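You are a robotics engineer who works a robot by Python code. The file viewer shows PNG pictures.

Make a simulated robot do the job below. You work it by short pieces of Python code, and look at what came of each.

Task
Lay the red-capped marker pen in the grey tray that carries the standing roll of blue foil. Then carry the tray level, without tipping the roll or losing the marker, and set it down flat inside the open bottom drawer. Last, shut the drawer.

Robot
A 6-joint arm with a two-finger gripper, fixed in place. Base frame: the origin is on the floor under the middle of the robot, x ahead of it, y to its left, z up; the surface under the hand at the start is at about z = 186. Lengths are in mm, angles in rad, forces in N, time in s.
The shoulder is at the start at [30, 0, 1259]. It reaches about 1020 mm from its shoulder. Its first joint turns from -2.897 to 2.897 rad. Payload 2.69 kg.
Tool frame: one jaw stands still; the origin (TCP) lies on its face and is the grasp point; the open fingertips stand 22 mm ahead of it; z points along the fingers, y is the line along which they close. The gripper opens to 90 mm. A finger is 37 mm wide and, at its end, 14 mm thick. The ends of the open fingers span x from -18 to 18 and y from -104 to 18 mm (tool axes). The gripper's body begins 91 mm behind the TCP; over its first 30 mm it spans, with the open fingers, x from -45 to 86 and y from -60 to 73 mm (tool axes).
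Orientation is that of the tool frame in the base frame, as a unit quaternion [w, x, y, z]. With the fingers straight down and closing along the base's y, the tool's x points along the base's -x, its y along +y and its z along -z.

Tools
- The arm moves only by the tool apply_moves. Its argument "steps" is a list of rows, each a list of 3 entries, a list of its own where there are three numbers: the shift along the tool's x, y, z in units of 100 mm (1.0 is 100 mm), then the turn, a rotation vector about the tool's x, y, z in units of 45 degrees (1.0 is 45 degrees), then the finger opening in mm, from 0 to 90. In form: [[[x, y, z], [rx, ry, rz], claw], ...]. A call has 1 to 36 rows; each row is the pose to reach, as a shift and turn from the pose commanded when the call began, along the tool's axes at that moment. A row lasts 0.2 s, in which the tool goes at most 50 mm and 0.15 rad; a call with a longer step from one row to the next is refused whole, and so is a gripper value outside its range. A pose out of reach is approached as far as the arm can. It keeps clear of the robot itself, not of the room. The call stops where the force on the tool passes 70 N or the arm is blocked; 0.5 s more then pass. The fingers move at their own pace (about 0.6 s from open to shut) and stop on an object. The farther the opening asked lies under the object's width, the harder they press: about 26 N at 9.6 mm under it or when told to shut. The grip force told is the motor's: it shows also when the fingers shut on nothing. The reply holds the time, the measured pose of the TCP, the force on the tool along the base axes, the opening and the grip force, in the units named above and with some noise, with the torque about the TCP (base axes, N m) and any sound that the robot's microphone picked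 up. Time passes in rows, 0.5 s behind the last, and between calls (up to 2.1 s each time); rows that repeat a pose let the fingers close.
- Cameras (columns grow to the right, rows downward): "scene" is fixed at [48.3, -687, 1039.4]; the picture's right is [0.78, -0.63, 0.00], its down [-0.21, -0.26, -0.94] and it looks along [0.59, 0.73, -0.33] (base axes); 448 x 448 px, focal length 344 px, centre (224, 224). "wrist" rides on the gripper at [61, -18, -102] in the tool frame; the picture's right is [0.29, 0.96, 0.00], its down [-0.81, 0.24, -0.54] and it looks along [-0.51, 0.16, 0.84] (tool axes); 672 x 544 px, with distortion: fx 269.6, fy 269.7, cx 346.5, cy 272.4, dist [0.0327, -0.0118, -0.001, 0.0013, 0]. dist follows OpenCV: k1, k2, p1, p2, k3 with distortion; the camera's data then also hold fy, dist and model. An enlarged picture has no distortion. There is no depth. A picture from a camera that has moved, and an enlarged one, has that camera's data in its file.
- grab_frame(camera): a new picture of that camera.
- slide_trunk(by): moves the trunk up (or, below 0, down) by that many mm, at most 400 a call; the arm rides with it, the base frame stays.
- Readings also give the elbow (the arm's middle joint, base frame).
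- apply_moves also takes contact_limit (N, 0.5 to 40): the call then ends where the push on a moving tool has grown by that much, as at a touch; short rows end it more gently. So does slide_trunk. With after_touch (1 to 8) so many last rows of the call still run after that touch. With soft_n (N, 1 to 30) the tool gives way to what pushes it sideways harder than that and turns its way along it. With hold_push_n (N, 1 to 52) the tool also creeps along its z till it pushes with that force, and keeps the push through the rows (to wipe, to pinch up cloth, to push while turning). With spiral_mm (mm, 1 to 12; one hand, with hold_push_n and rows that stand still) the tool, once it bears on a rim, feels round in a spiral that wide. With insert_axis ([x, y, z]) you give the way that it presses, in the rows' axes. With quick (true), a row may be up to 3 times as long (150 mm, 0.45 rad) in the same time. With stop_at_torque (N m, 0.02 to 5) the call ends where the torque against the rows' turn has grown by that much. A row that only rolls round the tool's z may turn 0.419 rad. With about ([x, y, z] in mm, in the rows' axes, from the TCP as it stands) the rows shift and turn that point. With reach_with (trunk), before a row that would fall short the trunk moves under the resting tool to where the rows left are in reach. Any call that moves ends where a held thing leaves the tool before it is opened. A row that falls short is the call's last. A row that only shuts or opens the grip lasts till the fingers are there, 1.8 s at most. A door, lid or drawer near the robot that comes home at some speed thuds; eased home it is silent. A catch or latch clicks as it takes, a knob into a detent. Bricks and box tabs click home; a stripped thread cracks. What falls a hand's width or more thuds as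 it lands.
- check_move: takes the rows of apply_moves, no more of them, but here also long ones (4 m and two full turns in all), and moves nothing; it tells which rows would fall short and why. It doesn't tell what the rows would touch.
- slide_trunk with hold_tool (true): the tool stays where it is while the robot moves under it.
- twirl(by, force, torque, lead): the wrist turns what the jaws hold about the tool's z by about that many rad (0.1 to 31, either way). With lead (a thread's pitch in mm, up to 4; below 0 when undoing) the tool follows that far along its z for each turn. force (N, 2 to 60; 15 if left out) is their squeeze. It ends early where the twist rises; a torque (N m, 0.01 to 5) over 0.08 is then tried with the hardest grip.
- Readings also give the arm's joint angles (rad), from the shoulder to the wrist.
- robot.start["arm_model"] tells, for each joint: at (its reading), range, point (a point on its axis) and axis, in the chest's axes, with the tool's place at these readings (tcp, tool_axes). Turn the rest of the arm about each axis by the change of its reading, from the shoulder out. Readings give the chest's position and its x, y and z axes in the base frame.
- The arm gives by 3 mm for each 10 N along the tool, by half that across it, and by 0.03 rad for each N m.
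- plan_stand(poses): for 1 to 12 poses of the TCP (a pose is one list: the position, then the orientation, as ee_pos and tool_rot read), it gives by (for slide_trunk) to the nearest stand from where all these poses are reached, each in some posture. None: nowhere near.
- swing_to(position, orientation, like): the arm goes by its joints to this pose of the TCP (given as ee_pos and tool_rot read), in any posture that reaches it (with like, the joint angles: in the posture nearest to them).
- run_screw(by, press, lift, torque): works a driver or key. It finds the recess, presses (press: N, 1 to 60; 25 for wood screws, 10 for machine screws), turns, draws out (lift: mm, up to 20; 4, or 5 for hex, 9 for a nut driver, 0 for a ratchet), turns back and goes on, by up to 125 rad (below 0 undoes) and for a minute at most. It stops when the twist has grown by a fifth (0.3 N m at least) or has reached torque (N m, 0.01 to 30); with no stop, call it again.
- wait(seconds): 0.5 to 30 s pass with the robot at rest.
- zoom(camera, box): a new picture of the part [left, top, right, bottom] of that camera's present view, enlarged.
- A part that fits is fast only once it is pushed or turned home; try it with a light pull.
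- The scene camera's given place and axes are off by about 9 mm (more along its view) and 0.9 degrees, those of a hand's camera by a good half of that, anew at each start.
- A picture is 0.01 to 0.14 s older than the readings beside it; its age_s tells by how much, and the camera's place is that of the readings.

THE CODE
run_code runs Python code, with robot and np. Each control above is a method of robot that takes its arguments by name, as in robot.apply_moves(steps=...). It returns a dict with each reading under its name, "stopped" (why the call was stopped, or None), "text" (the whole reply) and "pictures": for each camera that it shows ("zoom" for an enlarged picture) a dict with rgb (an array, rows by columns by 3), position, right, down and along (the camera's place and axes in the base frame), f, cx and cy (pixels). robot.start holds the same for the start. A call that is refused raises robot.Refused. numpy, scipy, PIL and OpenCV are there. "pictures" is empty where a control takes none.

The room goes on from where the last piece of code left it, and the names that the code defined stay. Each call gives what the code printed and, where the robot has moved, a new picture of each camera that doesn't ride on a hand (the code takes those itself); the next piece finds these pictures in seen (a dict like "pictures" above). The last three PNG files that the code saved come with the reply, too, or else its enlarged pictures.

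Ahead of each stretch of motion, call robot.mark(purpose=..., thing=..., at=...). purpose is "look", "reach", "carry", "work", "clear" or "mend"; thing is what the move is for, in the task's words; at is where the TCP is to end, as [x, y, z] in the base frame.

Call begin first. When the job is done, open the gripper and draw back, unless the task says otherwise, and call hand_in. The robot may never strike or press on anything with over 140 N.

Request:
begin()

```text
The code runs in /workdir/runs/start0.
t: 0.0
ee_pos: [503.6, 232.9, 1093.4]
tool_rot: [-0.001, 0.0, 1.0, -0.001]
contact_force: [0.6, 0.3, 0.1]
ft_torque: [-0.01, 0.05, -0.01]
width: 89.8
gripper_force: 0.0
joint angles: [-0.457, 0.546, 0.0, 1.864, -0.002, 0.731, 0.457]
elbow: [249.7, 104.4, 1585.2]
trunk travel left (down, up): [-327.0, 213.0]
chest position: [4.2, 1.4, 1258.7]
chest axes: [[1.0, 0.0, -0.0028], [0.0, 1.0, -0.0012], [0.0028, 0.0012, 1.0]]
at 0 s; pictures: scene
```

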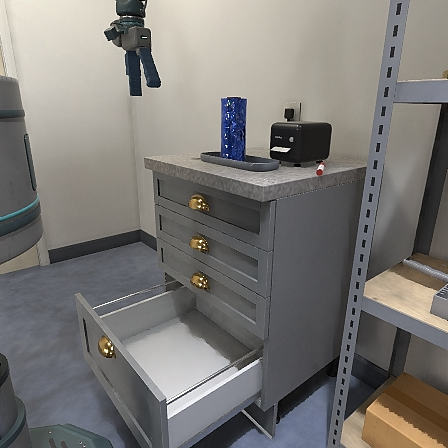

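```python
from PIL import Image
import json
print(robot.start.keys())
print(robot.start['text'])
print(robot.start['arm_model'])
def save(p,name): Image.fromarray(p['rgb']).save(name)
r=robot.grab_frame(camera='wrist'); w0=r['pictures']['wrist']; save(w0,'w0.png')
print({k:v for k,v in w0.items() if k!='rgb'})
r=robot.zoom(camera='scene',box=[190,80,350,200]); z0=r['pictures']['zoom']; save(z0,'z0.png')
print({k:v for k,v in z0.items() if k!='rgb'})
r=robot.zoom(camera='scene',box=[60,240,290,448]); z1=r['pictures']['zoom']; save(z1,'z1.png')
print({k:v for k,v in z1.items() if k!='rgb'})
```

```text
dict_keys(['stopped', 'text', 't', 'ee_pos', 'tool_rot', 'contact_force', 'ft_torque', 'width', 'gripper_force', 'joint angles', 'elbow', 'trunk travel left (down, up)', 'chest position', 'chest axes', 'pictures', 'arm_model'])
t: 0.0
ee_pos: [503.6, 232.9, 1093.4]
tool_rot: [-0.001, 0.0, 1.0, -0.001]
contact_force: [0.6, 0.3, 0.1]
ft_torque: [-0.01, 0.05, -0.01]
width: 89.8
gripper_force: 0.0
joint angles: [-0.457, 0.546, 0.0, 1.864, -0.002, 0.731, 0.457]
elbow: [249.7, 104.4, 1585.2]
trunk travel left (down, up): [-327.0, 213.0]
chest position: [4.2, 1.4, 1258.7]
chest axes: [[1.0, 0.0, -0.0028], [0.0, 1.0, -0.0012], [0.0028, 0.0012, 1.0]]
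{'at': [-0.45728, 0.54611, 0.0, 1.86331, -0.00105, 0.73042, 0.45797], 'range': [[-2.86234, 2.86234], [-1.46608, 2.05949], [0.0, 0.0], [0.03491, 2.56563], [-2.86234, 2.86234], [-2.00713, 2.00713], [-3.00197, 3.00197]], 'point': [[26.9, -1.3, -172.4], [26.4, -1.5, 0.7], [82.8, 26.3, 104.9], [244.8, 106.1, 327.6], [343.2, 154.5, 265.2], [496.5, 229.8, 76.4], [496.8, 229.9, 6.4]], 'axis': [[0.0028, 0.0012, -1.0], [-0.4415, 0.8972, -0.0002], [0.0, 0.0, 0.0], [-0.4415, 0.8972, -0.0002], [0.6019, 0.296, -0.7416], [-0.4422, 0.8969, -0.0009], [0.0047, 0.0013, -1.0]], 'slides': [False, False, False, False, False, False, False], 'tcp': [497.6, 230.2, -161.6], 'tool_axes': [[-1.0, -0.0001, -0.0047], [-0.0001, 1.0, 0.0013], [0.0047, 0.0013, -1.0]]}
{'position': array([ 442.4,  213.8, 1195.1]), 'right': array([-0.2874,  0.9578, -0.002 ]), 'down': array([0.8087, 0.2438, 0.5354]), 'along': array([ 0.5133,  0.1522, -0.8446]), 'f': 269.6, 'cx': 346.5, 'cy': 272.4, 'fy': 269.7, 'dist': array([ 0.0327, -0.0118, -0.001 ,  0.0013,  0.    ]), 'model': 'radial', 'age_s': 0.041}
{'position': array([  48.3, -687. , 1039.4]), 'right': array([ 0.7781, -0.6282,  0.    ]), 'down': array([-0.2069, -0.2562, -0.9442]), 'along': array([ 0.5932,  0.7347, -0.3293]), 'f': 964.2, 'cx': 95.2, 'cy': 459.2, 'age_s': 0.039}
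{'position': array([  48.3, -687. , 1039.4]), 'right': array([ 0.7781, -0.6282,  0.    ]), 'down': array([-0.2069, -0.2562, -0.9442]), 'along': array([ 0.5932,  0.7347, -0.3293]), 'f': 670.7, 'cx': 319.4, 'cy': 11.7, 'age_s': 0.039}
at 0 s; pictures: w0.png, z0.png, z1.png
```

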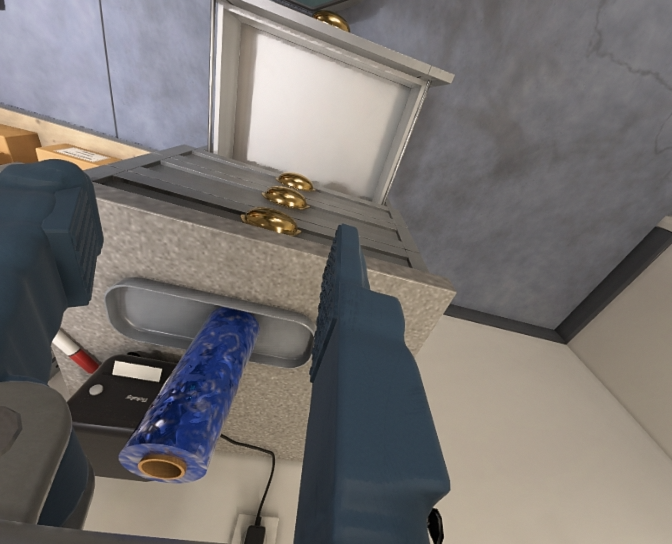

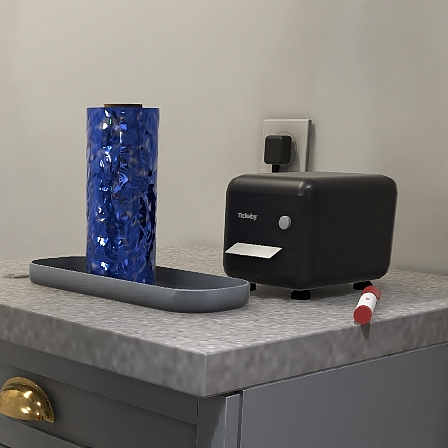

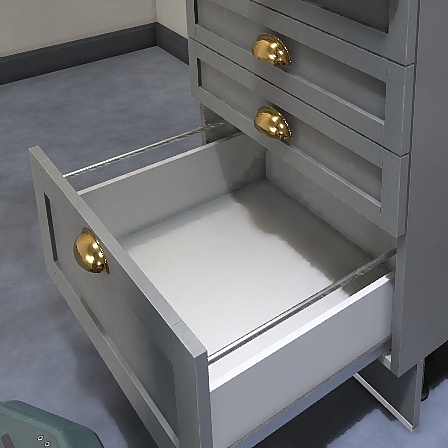

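```python
import cv2
from scipy.spatial.transform import Rotation as Rot
def zoom(cam,box,name=None,scale=2):
    p=robot.zoom(camera=cam,box=box)['pictures']['zoom']
    if name:
        im=Image.fromarray(p['rgb']); im=im.resize((im.width*scale,im.height*scale),Image.LANCZOS); im.save(name)
    return p
def ray(p,u,v):
    if 'dist' in p and p.get('dist') is not None:
        K=np.array([[p['f'],0,p['cx']],[0,p.get('fy',p['f']),p['cy']],[0,0,1]])
        x,y=cv2.undistortPoints(np.array([[[u,v]]],float),K,np.array(p['dist']))[0,0]
    else:
        x=(u-p['cx'])/p['f']; y=(v-p['cy'])/p.get('fy',p['f'])
    d=np.array(p['right'])*x+np.array(p['down'])*y+np.array(p['along'])
    return np.array(p['position'],float),d/np.linalg.norm(d)
def tri(*rays):
    A=np.zeros((3,3));b=np.zeros(3)
    for o,d in rays:
        M=np.eye(3)-np.outer(d,d);A+=M;b+=M@o
    X=np.linalg.solve(A,b)
    return X,[float(np.linalg.norm(np.cross(X-o,d))) for o,d in rays]
def onz(p,u,v,z):
    o,d=ray(p,u,v); return o+d*(z-o[2])/d[2]
def proj(p,X):
    X=np.array(X,float)-p['position']; c=np.array([X@p['right'],X@p['down'],X@p['along']])
    if 'dist' in p and p.get('dist') is not None:
        K=np.array([[p['f'],0,p['cx']],[0,p.get('fy',p['f']),p['cy']],[0,0,1]])
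        return cv2.projectPoints(c[None],np.zeros(3),np.zeros(3),K,np.array(p['dist']))[0][0,0]
    return np.array([p['cx']+p['f']*c[0]/c[2],p['cy']+p.get('fy',p['f'])*c[1]/c[2]])
np.set_printoptions(precision=1,suppress=True)
s0=robot.start['pictures']['scene']
a=zoom('wrist',[30,250,330,500],'a.png'); print(a['rgb'].shape,{k:v for k,v in a.items() if k!='rgb'})
b=zoom('wrist',[170,0,470,250],'b.png')
c=zoom('scene',[130,80,380,330],'c.png')
```

```text
(544, 672, 3) {'position': array([ 442.4,  213.8, 1195.1]), 'right': array([-0.3,  1. , -0. ]), 'down': array([0.8, 0.2, 0.5]), 'along': array([ 0.5,  0.2, -0.8]), 'f': 592.6, 'cx': 698.2, 'cy': 49.0, 'age_s': 0.041}
at 0 s; pictures: a.png, b.png, c.png
```

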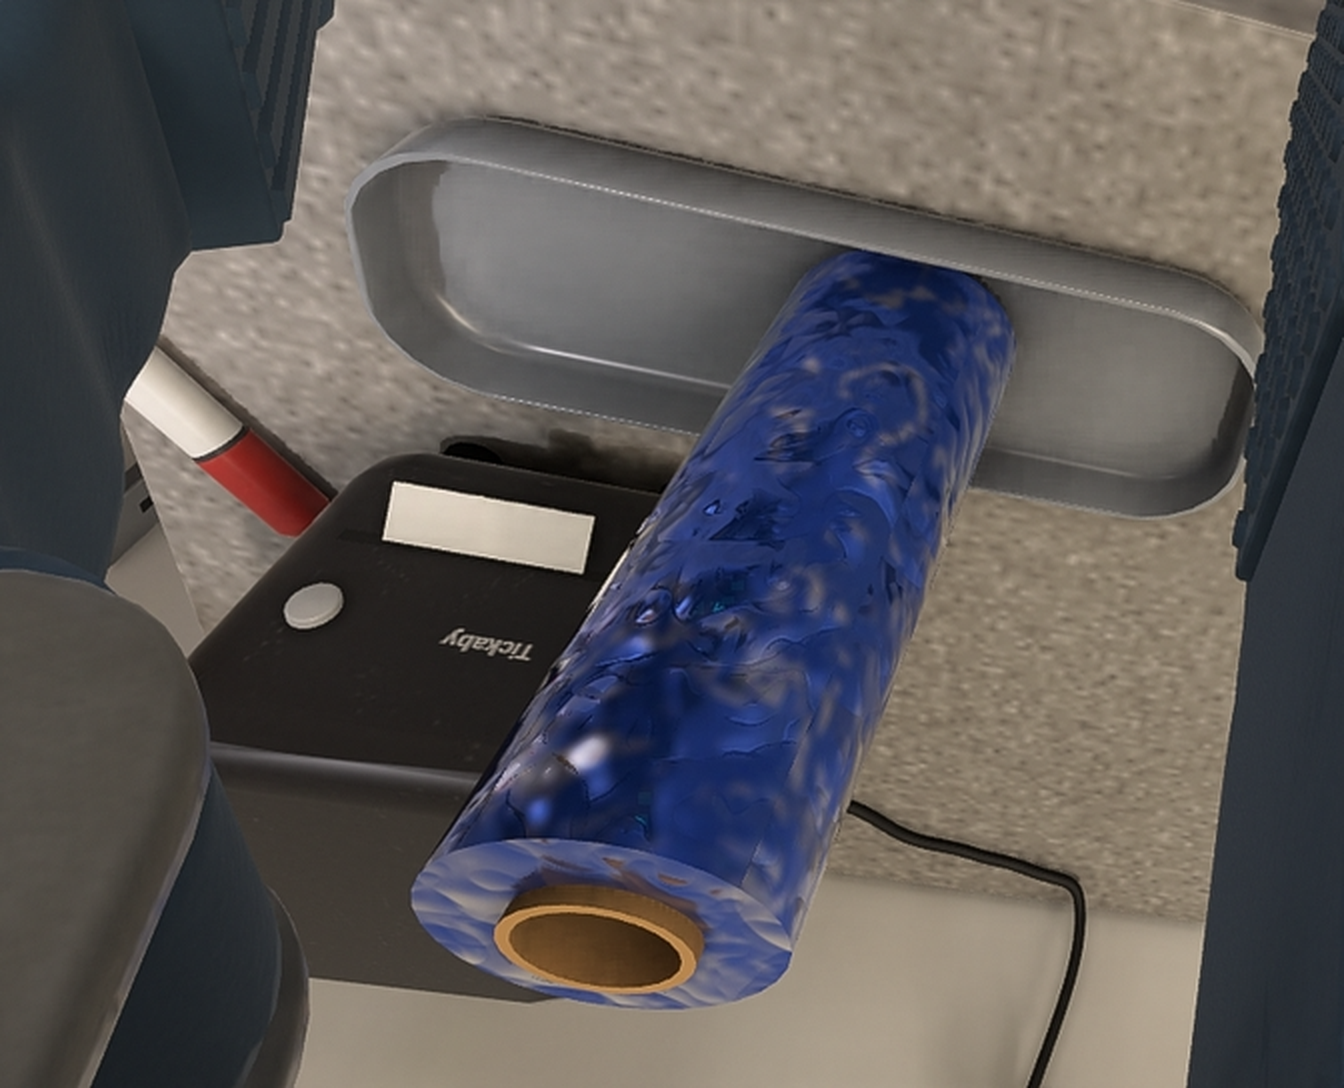

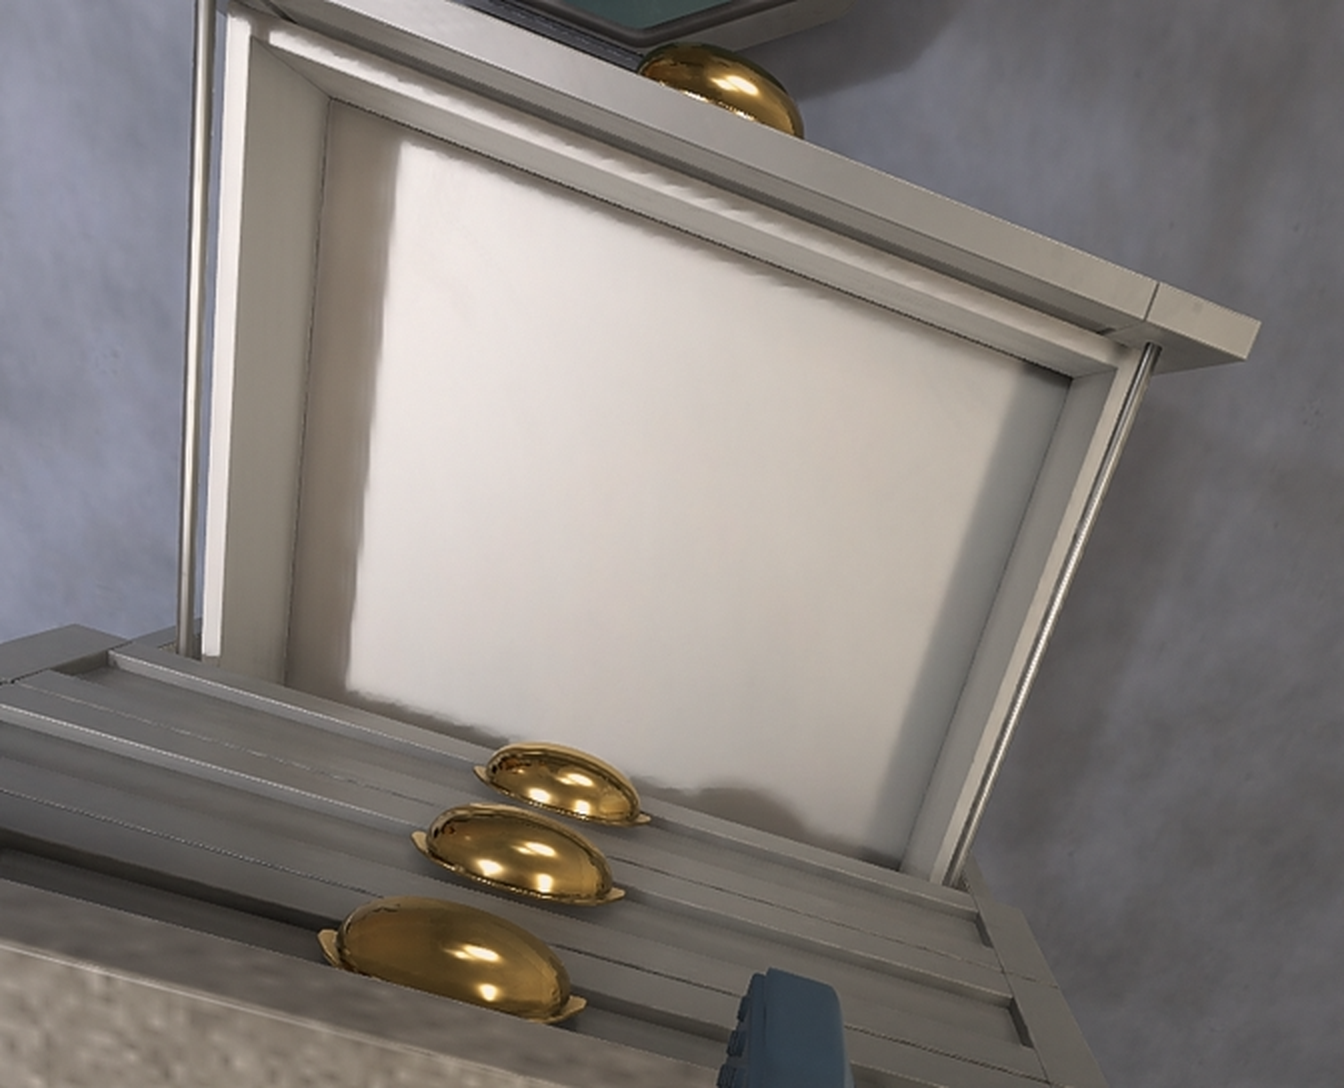

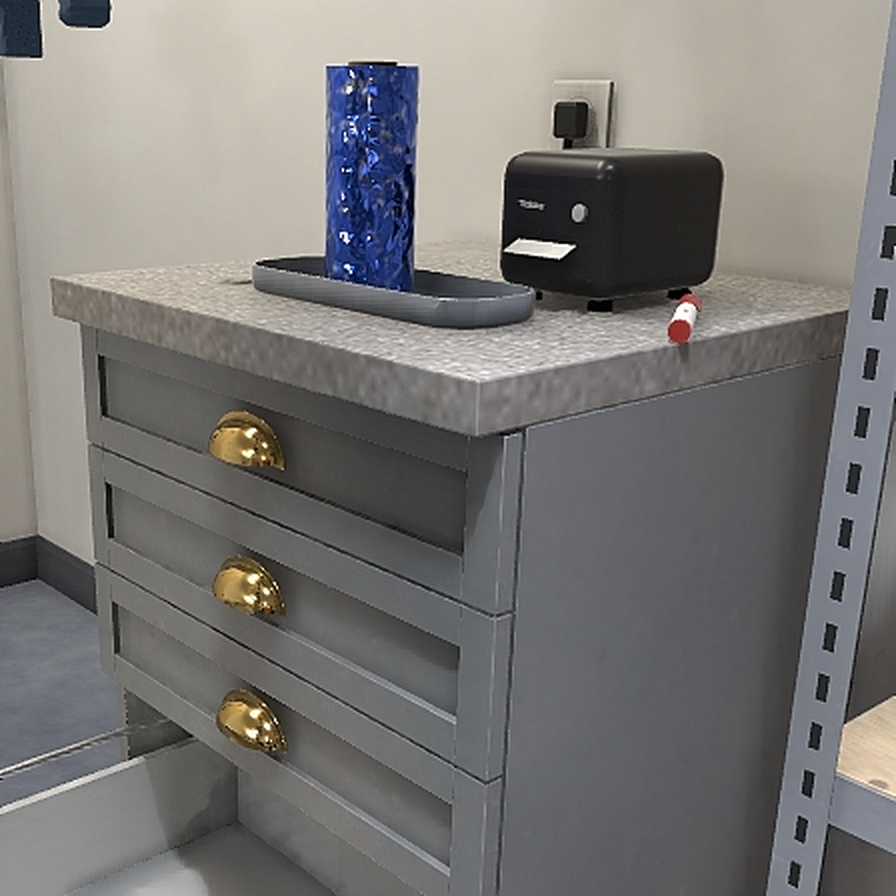

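```python
def R2(p,u,v): return ray(p,u/2,v/2)
print('counter corner',tri(R2(c,51,279),ray(w0,456,291)))
print('core top',tri(R2(c,372,63),R2(a,597,948)))
print('button',tri(R2(c,579,213),R2(a,313,607)))
print('paper1',tri(R2(c,503,250),R2(a,594,516)))
print('paper2',tri(R2(c,560,258),R2(a,394,482)))
print('drawer front top corner',tri(ray(z1,29,149),R2(b,1260,321)))
d=zoom('scene',[190,130,290,190],'d.png')
e=zoom('scene',[280,130,355,205],'e.png')
f=zoom('scene',[65,275,185,448],'f.png')
```

```text
counter corner (array([615.4, 446.5, 861.1]), [13.789351380382131, 13.789351380382014])
core top (array([ 758. ,  138. , 1069.1]), [13.017099569428536, 13.01709956942852])
button (array([855.1, -12.2, 954.3]), [14.448345735471662, 14.448345735471506])
paper1 (array([837.4,  52.4, 918.8]), [14.150653833144515, 14.150653833144622])
paper2 (array([838.4, -10.3, 918.6]), [14.2848743050092, 14.284874305009305])
drawer front top corner (array([314.8, 442.5, 415.3]), [13.399856494862497, 13.399856494862414])
at 0 s; pictures: d.png, e.png, f.png
```

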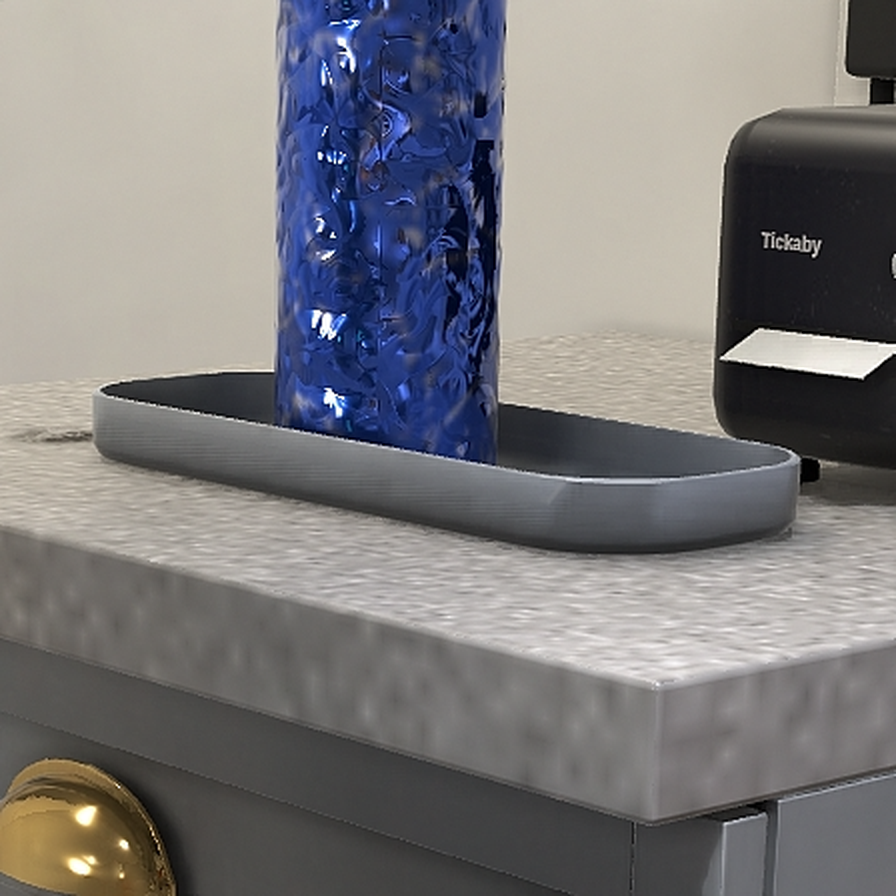

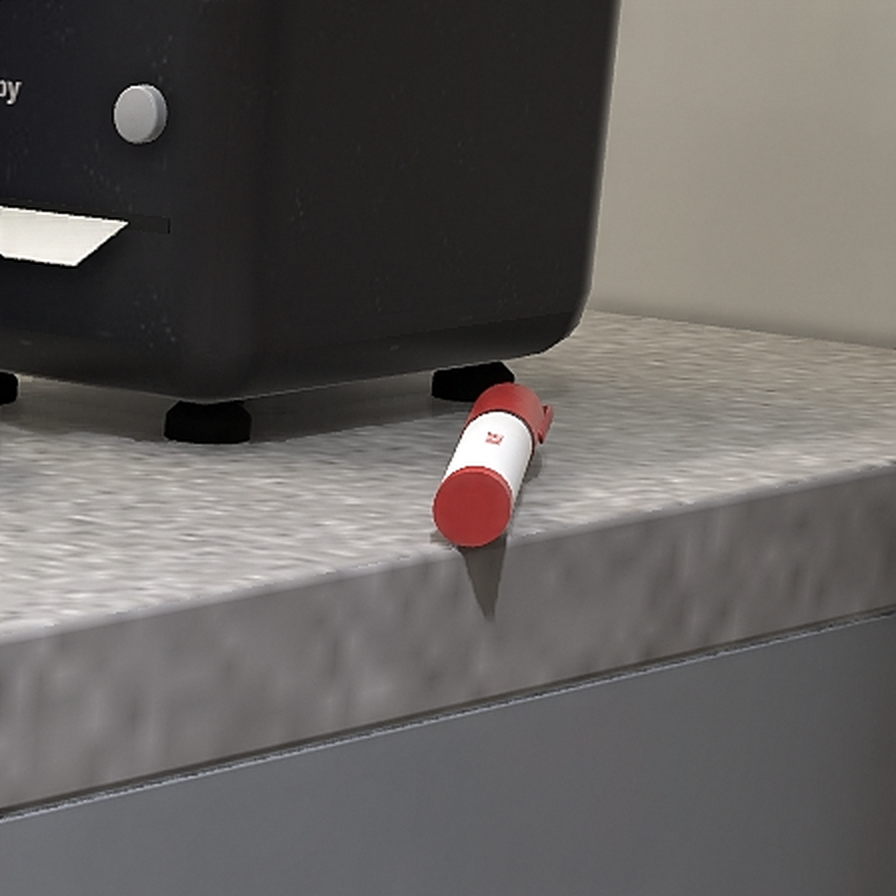

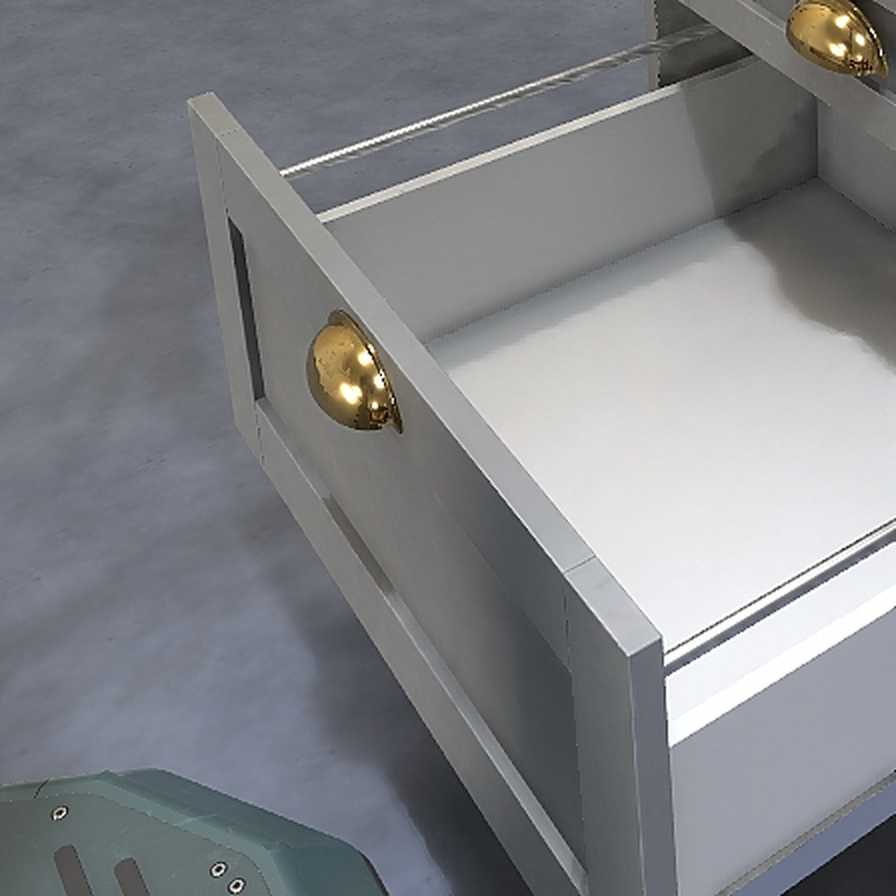

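```python
g=zoom('scene',[95,10,185,100],'g.png')
h=zoom('scene',[150,320,290,448],'h.png')
i_=zoom('wrist',[290,190,480,344],'i.png')
```

```text
at 0 s; pictures: g.png, h.png, i.png
```

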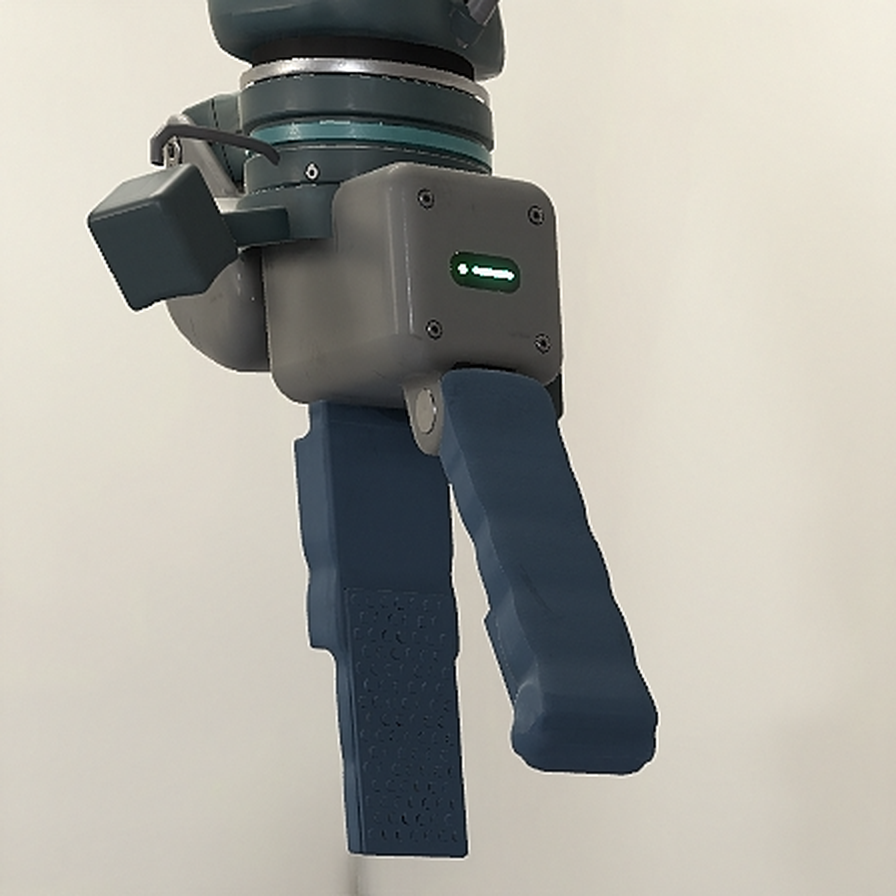

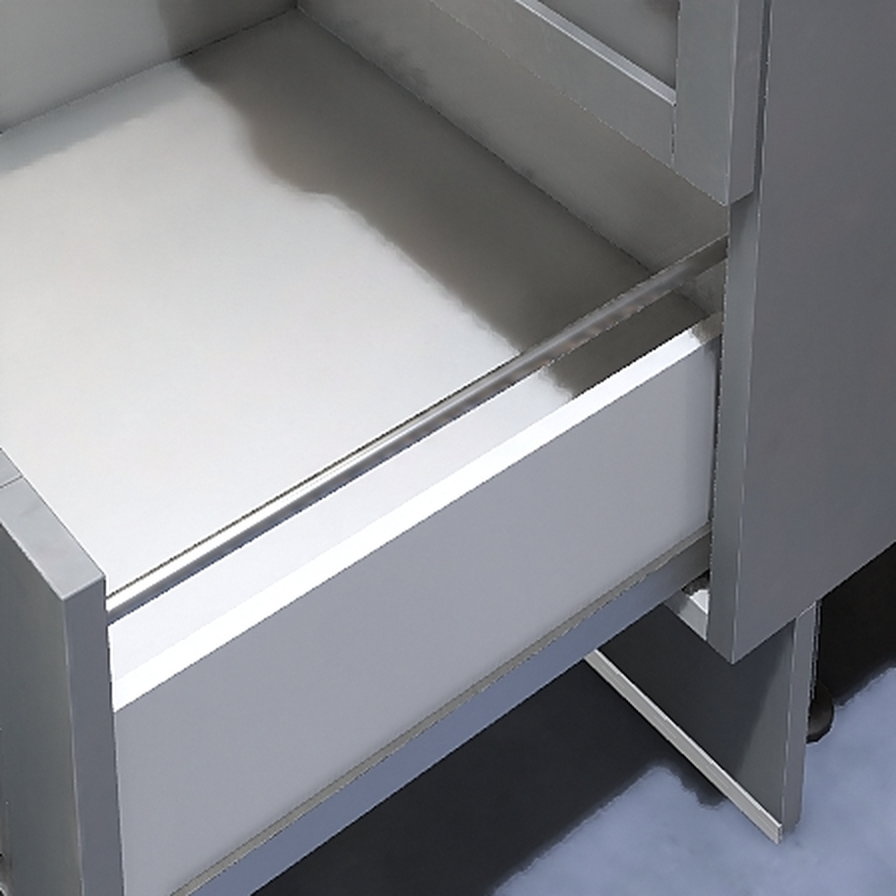

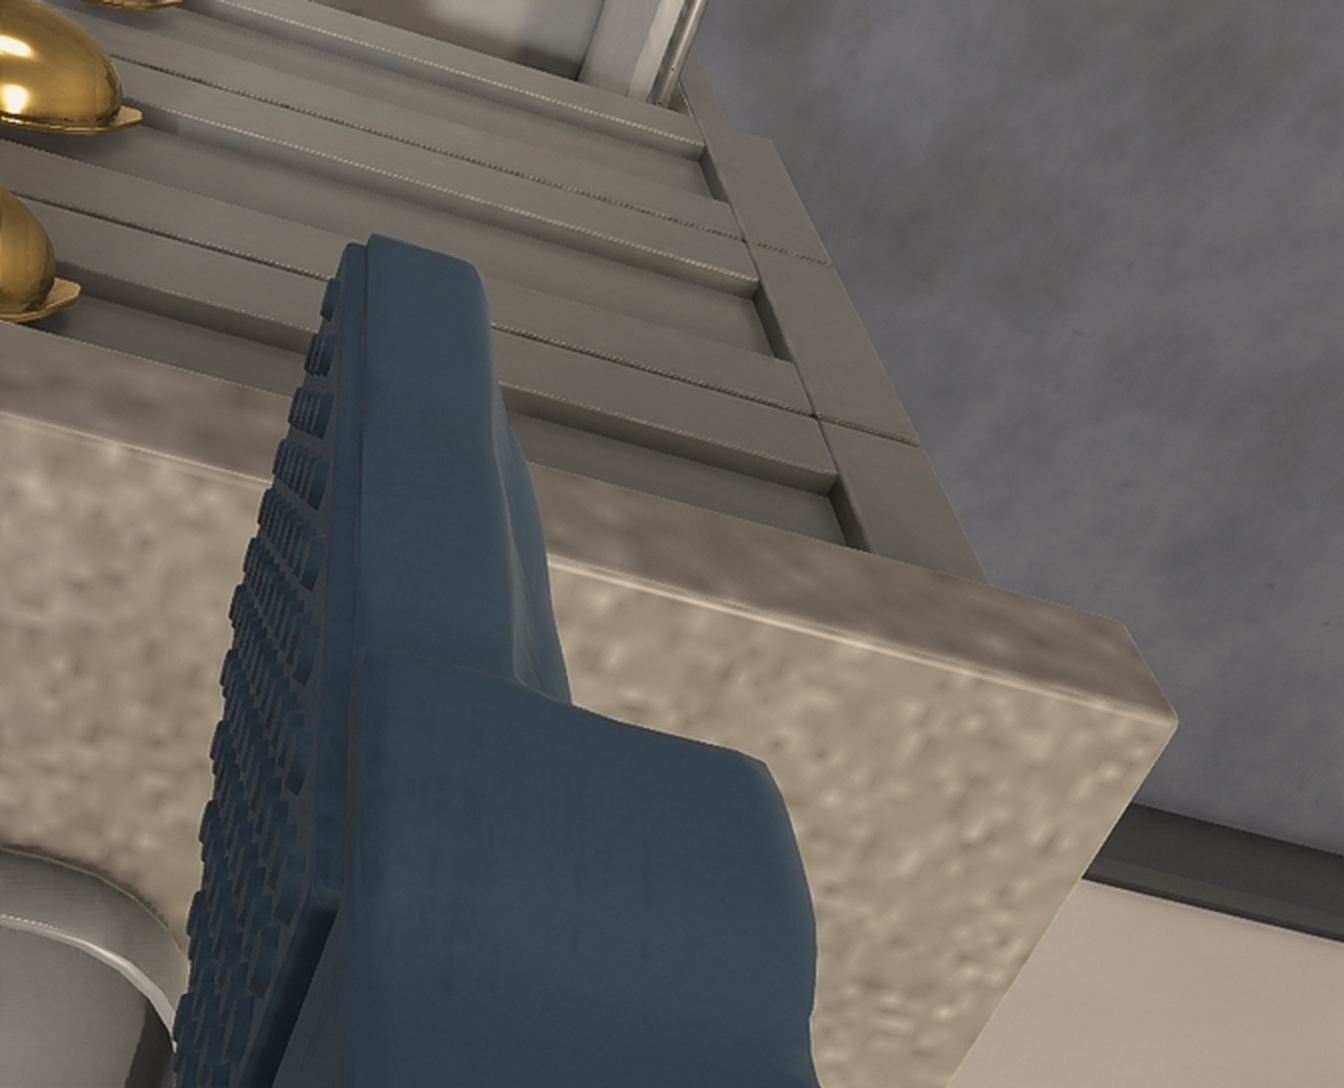

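```python
from scipy.optimize import least_squares
def Rq(q): return Rot.from_quat([q[1],q[2],q[3],q[0]]).as_matrix()
def camfix(p,kind,th):
    # correction in camera's own axes
    t=th[0:6] if kind=='s' else th[6:12]
    M=np.array([p['right'],p['down'],p['along']]).T
    U,_,Vt=np.linalg.svd(M); M=U@Vt
    M2=M@Rot.from_rotvec(t[3:6]).as_matrix()
    q=dict(p); q['position']=np.array(p['position'])+M@t[:3]; q['right'],q['down'],q['along']=M2.T
    return q
R0=Rq(robot.start['tool_rot']); P0=np.array(robot.start['ee_pos'])
V0=dict(psi=0,cx=615,cyl=446,cyr=-150,zt=870,zb=830,fx=635,fyl=440,fyr=-145,z1=700,z2=560,z3=420,dx=315,dxi=335,dz=415,ys=390,
        zf=186,ixf=350,ixb=750,iyl=400,iyr=-100,
        corex=758,corey=138,corez=1069,bx=855,by=-12,bz=954,p1x=837,p1y=52,p2x=838,p2y=-10,pz=918,hw=15)
def cab(v,x,y,z):
    cs,sn=np.cos(v['psi']),np.sin(v['psi']); x-=615;y-=150
    return np.array([615+cs*x-sn*y,150+sn*x+cs*y,z])
def C(x,y,z): return lambda v: cab(v,v[x],v[y],v[z])
def F(x,y,z): return lambda v: np.array([v[x],v[y],v[z]])
obs=[]
def add(fn,*lst):
    for p,k,u,vv in lst: obs.append((fn,p,k,u/2,vv/2))
add(C('cx','cyl','zt'),(c,'s',51,279),(i_,'w',1177,720))
add(C('cx','cyl','zb'),(c,'s',53,316),(i_,'w',1122,622))
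add(C('cx','cyr','zt'),(d,'s',655,686)); add(C('cx','cyr','zb'),(d,'s',651,822))
add(C('fx','fyl','z3'),(c,'s',101,671),(i_,'w',770,140))
add(C('fx','fyl','z1'),(c,'s',88,441),(i_,'w',918,445))
add(C('fx','fyl','z2'),(c,'s',95,562),(i_,'w',830,263))
add(C('fx','fyr','z3'),(h,'s',727,206),(b,'w',77,624))
add(C('fx','fyr','z2'),(c,'s',484,781)); add(C('fx','fyr','z1'),(c,'s',495,616))
add(C('dx','fyl','dz'),(f,'s',188,100),(b,'w',1260,321))
add(C('dxi','fyl','dz'),(f,'s',212,93),(b,'w',1246,359))
add(C('dx','fyr','dz'),(f,'s',628,656)); add(C('dxi','fyr','dz'),(f,'s',662,639))
add(C('dx','ys','dz'),(f,'s',216,136),(b,'w',1157,282))
add(C('ixb','iyl','zf'),(f,'s',818,178))
add(C('ixf','iyl','zf'),(b,'w',1071,377)); add(C('ixf','iyr','zf'),(b,'w',329,98))
add(F('corex','corey','corez'),(c,'s',372,63),(a,'w',597,948))
add(F('bx','by','bz'),(e,'s',137,114),(a,'w',312,609))
add(F('p1x','p1y','pz'),(d,'s',720,359),(a,'w',594,516))
add(F('p2x','p2y','pz'),(d,'s',864,379),(a,'w',394,482))
add(lambda v:P0+R0@np.array([v['hw'],1,22]),(g,'s',360,854),(i_,'w',352,243))
add(lambda v:P0+R0@np.array([-v['hw'],1,22]),(g,'s',467,856))
priors=[('zf',186,2)]
def solve(verbose=True):
    global th,V
    names=list(V0)
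    def res(x):
        th=x[:12]; v=dict(zip(names,x[12:])); r=[]
        cache={}
        for fn,p,k,u,vv in obs:
            if id(p) not in cache: cache[id(p)]=camfix(p,k,th)
            q=cache[id(p)]; X=fn(v)
            dist=np.linalg.norm(X-q['position'])
            sig=np.hypot(0.0012,0.8/dist)*p['f']
            r+=list((proj(q,X)-[u,vv])/sig)
        r+=list(th[0:3]/[6,6,9])+list(th[3:6]/0.011)+list(th[6:9]/3.5)+list(th[9:12]/0.007)
        for n,m,s in priors: r.append((v[n]-m)/s)
        return np.array(r)
    x0=np.r_[np.zeros(12),[V0[n] for n in names]]
    s=least_squares(res,x0,x_scale='jac',loss='soft_l1')
    th=s.x[:12]; V=dict(zip(names,s.x[12:]))
    sd=np.sqrt(np.diag(np.linalg.pinv(s.jac.T@s.jac)))
    if verbose:
        print('scene',th[:3],np.degrees(th[3:6]),'wrist',th[6:9],np.degrees(th[9:12]))
        print({n:(round(float(V[n]),3 if n=='psi' else 1),round(float(q),1)) for n,q in zip(names,sd[12:])})
        print(res(s.x))
solve()
```

```text
scene [  4.5  -1.3 -13.5] [ 0.4  0.8 -0.2] wrist [ 9.4 -0.7  0.7] [0.3 0.1 0.1]
{'psi': (-0.001, 0.0), 'cx': (620.7, 2.0), 'cyl': (447.4, 2.3), 'cyr': (-149.0, 3.8), 'zt': (868.5, 1.6), 'zb': (831.5, 1.8), 'fx': (650.0, 3.0), 'fyl': (445.1, 3.0), 'fyr': (-148.5, 3.9), 'z1': (694.5, 2.0), 'z2': (558.3, 2.8), 'z3': (424.8, 3.0), 'dx': (320.8, 3.2), 'dxi': (337.2, 3.2), 'dz': (419.8, 3.3), 'ys': (386.2, 3.1), 'zf': (186.4, 2.0), 'ixf': (351.2, 4.3), 'ixb': (803.9, 5.3), 'iyl': (401.7, 3.9), 'iyr': (-106.6, 4.5), 'corex': (776.2, 2.4), 'corey': (139.0, 2.0), 'corez': (1071.6, 1.7), 'bx': (872.1, 2.9), 'by': (-16.3, 3.0), 'bz': (955.1, 2.1), 'p1x': (854.0, 2.6), 'p1y': (50.7, 2.7), 'p2x': (854.7, 2.7), 'p2y': (-14.3, 3.0), 'pz': (917.4, 1.9), 'hw': (15.7, 1.0)}
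[-0.3 -0.3  0.  -0.  -0.  -0.4 -0.2  0.3  0.2  0.2 -0.3  0.4  0.   0.1
 -0.1 -0.2 -0.3  0.3  0.2  0.2 -0.3 -0.5  0.3  0.7 -0.6  0.1 -0.4  0.2
  0.9  1.3 -0.2 -0.  -0.1  0.5 -0.   0.4  0.2  0.2 -0.6 -0.5  0.1 -0.4
 -0.2 -1.2  0.3  0.7  0.4 -0.3  0.1  0.3  0.1  0.2  0.  -0.1  0.1 -0.2
  0.  -0.1  0.4 -0.9  0.2 -0.3 -0.1  0.2 -0.1  0.1  0.1 -0.1  0.  -0.
  0.4 -0.2  0.2 -0.2 -0.  -0.   0.7 -0.2 -1.5  0.6  1.3 -0.3  2.7 -0.2
  0.2  0.8  0.2  0.2  0.2]
at 0 s; pictures: none, as the robot has not moved
```

```python
def W(p): return camfix(p,'w',th)
def S(p): return camfix(p,'s',th)
def oz2(p,u,v,z): return onz(p,u/2,v/2,z)
rim_a=[(347,205),(360,175),(400,154),(450,155),(520,168),(700,211),(840,243),(1000,277),(1170,310),(1215,330),(1250,365),(1240,470),(1200,505),(1150,518),(1000,494),(690,435),(500,397),(440,372),(385,325),(360,275)]
rim_d=[(93,394),(130,399),(280,425),(500,467),(560,478),(640,481),(720,476),(780,465),(800,455),(770,444),(720,436),(510,404),(270,372),(200,372),(130,379),(100,387)]
for z in (888,892,896):
    print(z); print(np.array([oz2(W(a),u,v,z)[:2] for u,v in rim_a]).T); print(np.array([oz2(S(d),u,v,z)[:2] for u,v in rim_d]).T)
def sd_rr(P,cx,cy,psi,hx,hy,r):
    Q=(P[:,:2]-[cx,cy])@np.array([[np.cos(psi),-np.sin(psi)],[np.sin(psi),np.cos(psi)]])
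    q=np.abs(Q)-[hx-r,hy-r]
    return np.linalg.norm(np.maximum(q,0),axis=1)+np.minimum(q.max(1),0)-r
def rr(x):
    A=np.array([oz2(W(a),u,v,x[6]) for u,v in rim_a]); D=np.array([oz2(S(d),u,v,x[6]) for u,v in rim_d])
    return np.r_[sd_rr(A,*x[:6]),sd_rr(D,*x[:6])/3]
s=least_squares(rr,[770,110,0,50,130,35,892]); print(s.x,np.degrees(s.x[2]),s.fun)
print('marker end',oz2(S(e),471,509,878), 'cap end',oz2(S(e),510,412,878))
print('marker cap junction',oz2(W(a),222,443,878),'cap end',oz2(W(a),310,520,878),oz2(W(a),143,372,878))
o,dd=R2(S(e),471,509); X=oz2(S(e),471,509,878); print('dia',78/2/e['f']*((X-o)@e['along']))
print('feet',oz2(S(e),207,436,869),oz2(S(e),473,396,869),oz2(W(a),470,450,869))
```

```text
888
[[759.4 745.2 732.7 728.6 727.7 729.2 729.9 729.5 727.7 732.3 745.1 799.6
  823.6 836.8 839.4 839.5 838.5 831.2 812.4 790.3]
 [-35.2 -29.3 -16.   -1.   19.6  74.  118.1 170.4 228.  244.7 260.1 268.7
  258.3 241.  183.1  69.2   3.7 -15.6 -31.1 -35.8]]
[[757.4 760.3 761.6 757.5 757.1 773.8 802.8 836.9 859.7 871.  871.3 869.4
  857.2 833.8 796.8 772.2]
 [290.3 270.  180.   58.2  29.1   8.8   0.4   4.8  16.2  40.3  64.6 172.5
  303.9 320.8 319.3 305.9]]
892
[[755.2 741.2 728.9 724.9 723.9 725.5 726.1 725.7 723.9 728.5 741.1 794.9
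  818.6 831.6 834.2 834.2 833.3 826.1 807.5 785.7]
 [-31.8 -26.  -12.8   1.9  22.3  75.9 119.5 171.1 227.9 244.4 259.6 268.1
  257.8 240.8 183.6  71.2   6.5 -12.5 -27.7 -32.4]]
[[739.3 742.  743.4 739.3 739.  755.2 783.4 816.7 838.9 849.9 850.2 848.4
  836.5 813.7 777.6 753.6]
 [265.1 245.3 157.7  38.9  10.5  -9.2 -17.4 -13.1  -2.   21.5  45.1 150.3
  278.4 294.8 293.3 280.3]]
896
[[751.  737.2 725.1 721.1 720.2 721.7 722.3 721.9 720.1 724.6 737.1 790.2
  813.6 826.4 829.  829.  828.  821.  802.7 781.1]
 [-28.4 -22.7  -9.7   4.9  25.   77.9 120.8 171.8 227.9 244.2 259.1 267.5
  257.3 240.6 184.2  73.2   9.4  -9.4 -24.4 -29. ]]
[[721.1 723.8 725.1 721.1 720.8 736.6 764.1 796.5 818.2 828.9 829.1 827.4
  815.8 793.6 758.5 735.1]
 [239.9 220.6 135.3  19.6  -8.  -27.2 -35.2 -31.  -20.2   2.6  25.7 128.1
  252.8 268.9 267.4 254.7]]
[774.9 119.   -0.   53.7 148.7  40.7 895.8] -0.2508292873149849 [ 0.3  0.8  1.  -0.1  0.4 -0.9 -1.3 -0.7  1.3  0.5  0.   0.1 -1.  -0.
  0.4  0.9  0.3 -1.2 -1.9 -0.5  0.7 -1.1 -1.6 -0.5  0.9  1.1  1.5  0.5
  1.1  0.9  0.7 -0.  -0.3  1.1  0.4 -0.5]
marker end [ 836.1 -149.8  878. ] cap end [962.2 -71.3 878. ]
marker cap junction [ 908.8 -108.4  878. ] cap end [948.5 -84.  878. ] [ 875.3 -128.   878. ]
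dia 17.607043934578627
feet [912.6 -13.2 869. ] [1027.4  -14.2  869. ] [898.3 -24.2 869. ]
at 0 s; pictures: none, as the robot has not moved
```

```python
j=zoom('wrist',[0,140,250,460],'j.png')
def pose(yaw,lean):
    # yaw: heading of the fingers' lean (deg), 0 = start orientation
    Rb=np.array([[-1,0,0],[0,1,0],[0,0,-1.]])
    return Rot.from_euler('z',yaw,degrees=True).as_matrix()@Rot.from_euler('y',-lean,degrees=True).as_matrix()@Rb
def quat(R):
    q=Rot.from_matrix(R).as_quat(); return [q[3],q[0],q[1],q[2]]
print(pose(30,35))
for lean in (25,30,35,40):
    print(lean,robot.plan_stand(poses=[[875,-116,890]+quat(pose(30,lean)),[860,-125,980]+quat(pose(30,lean)),[765,40,892]+quat(pose(65,lean))])['text'])
print(robot.plan_stand(poses=[[720,90,897]+quat(pose(90,25))])['text'])
print(robot.plan_stand(poses=[[440,110,214]+quat(pose(90,25))])['text'])
print(robot.plan_stand(poses=[[440,110,214]+quat(pose(90,25)),[720,90,897]+quat(pose(90,25)),[440,110,930]+quat(pose(90,25))])['text'])
# printer top, roll radius
for uv in [(722,160),(612,160),(505,165)]:
    print([oz2(S(c),*uv,z) for z in (990,1000,1010)])
X=np.array([776,139,1000.]); print('roll dia',(417-327)/2/c['f']*((X-S(c)['position'])@S(c)['along']))
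```

```text
[[-0.7 -0.5  0.5]
 [-0.4  0.9  0.3]
 [-0.6  0.  -0.8]]
25 by: None
30 by: None
35 by: None
40 by: -100.0
by: -100.0
by: -300.0
by: -300.0
[array([1103.,    6.,  990.]), array([ 910.7, -122.1, 1000. ]), array([ 718.4, -250.2, 1010. ])]
[array([1007.7,   60.9,  990. ]), array([ 832.7,  -77.1, 1000. ]), array([ 657.7, -215.2, 1010. ])]
[array([852.8,  52.1, 990. ]), array([ 705.9,  -84.4, 1000. ]), array([ 559.1, -220.8, 1010. ])]
roll dia 77.85899030028669
at 0 s; pictures: scene, j.png
```

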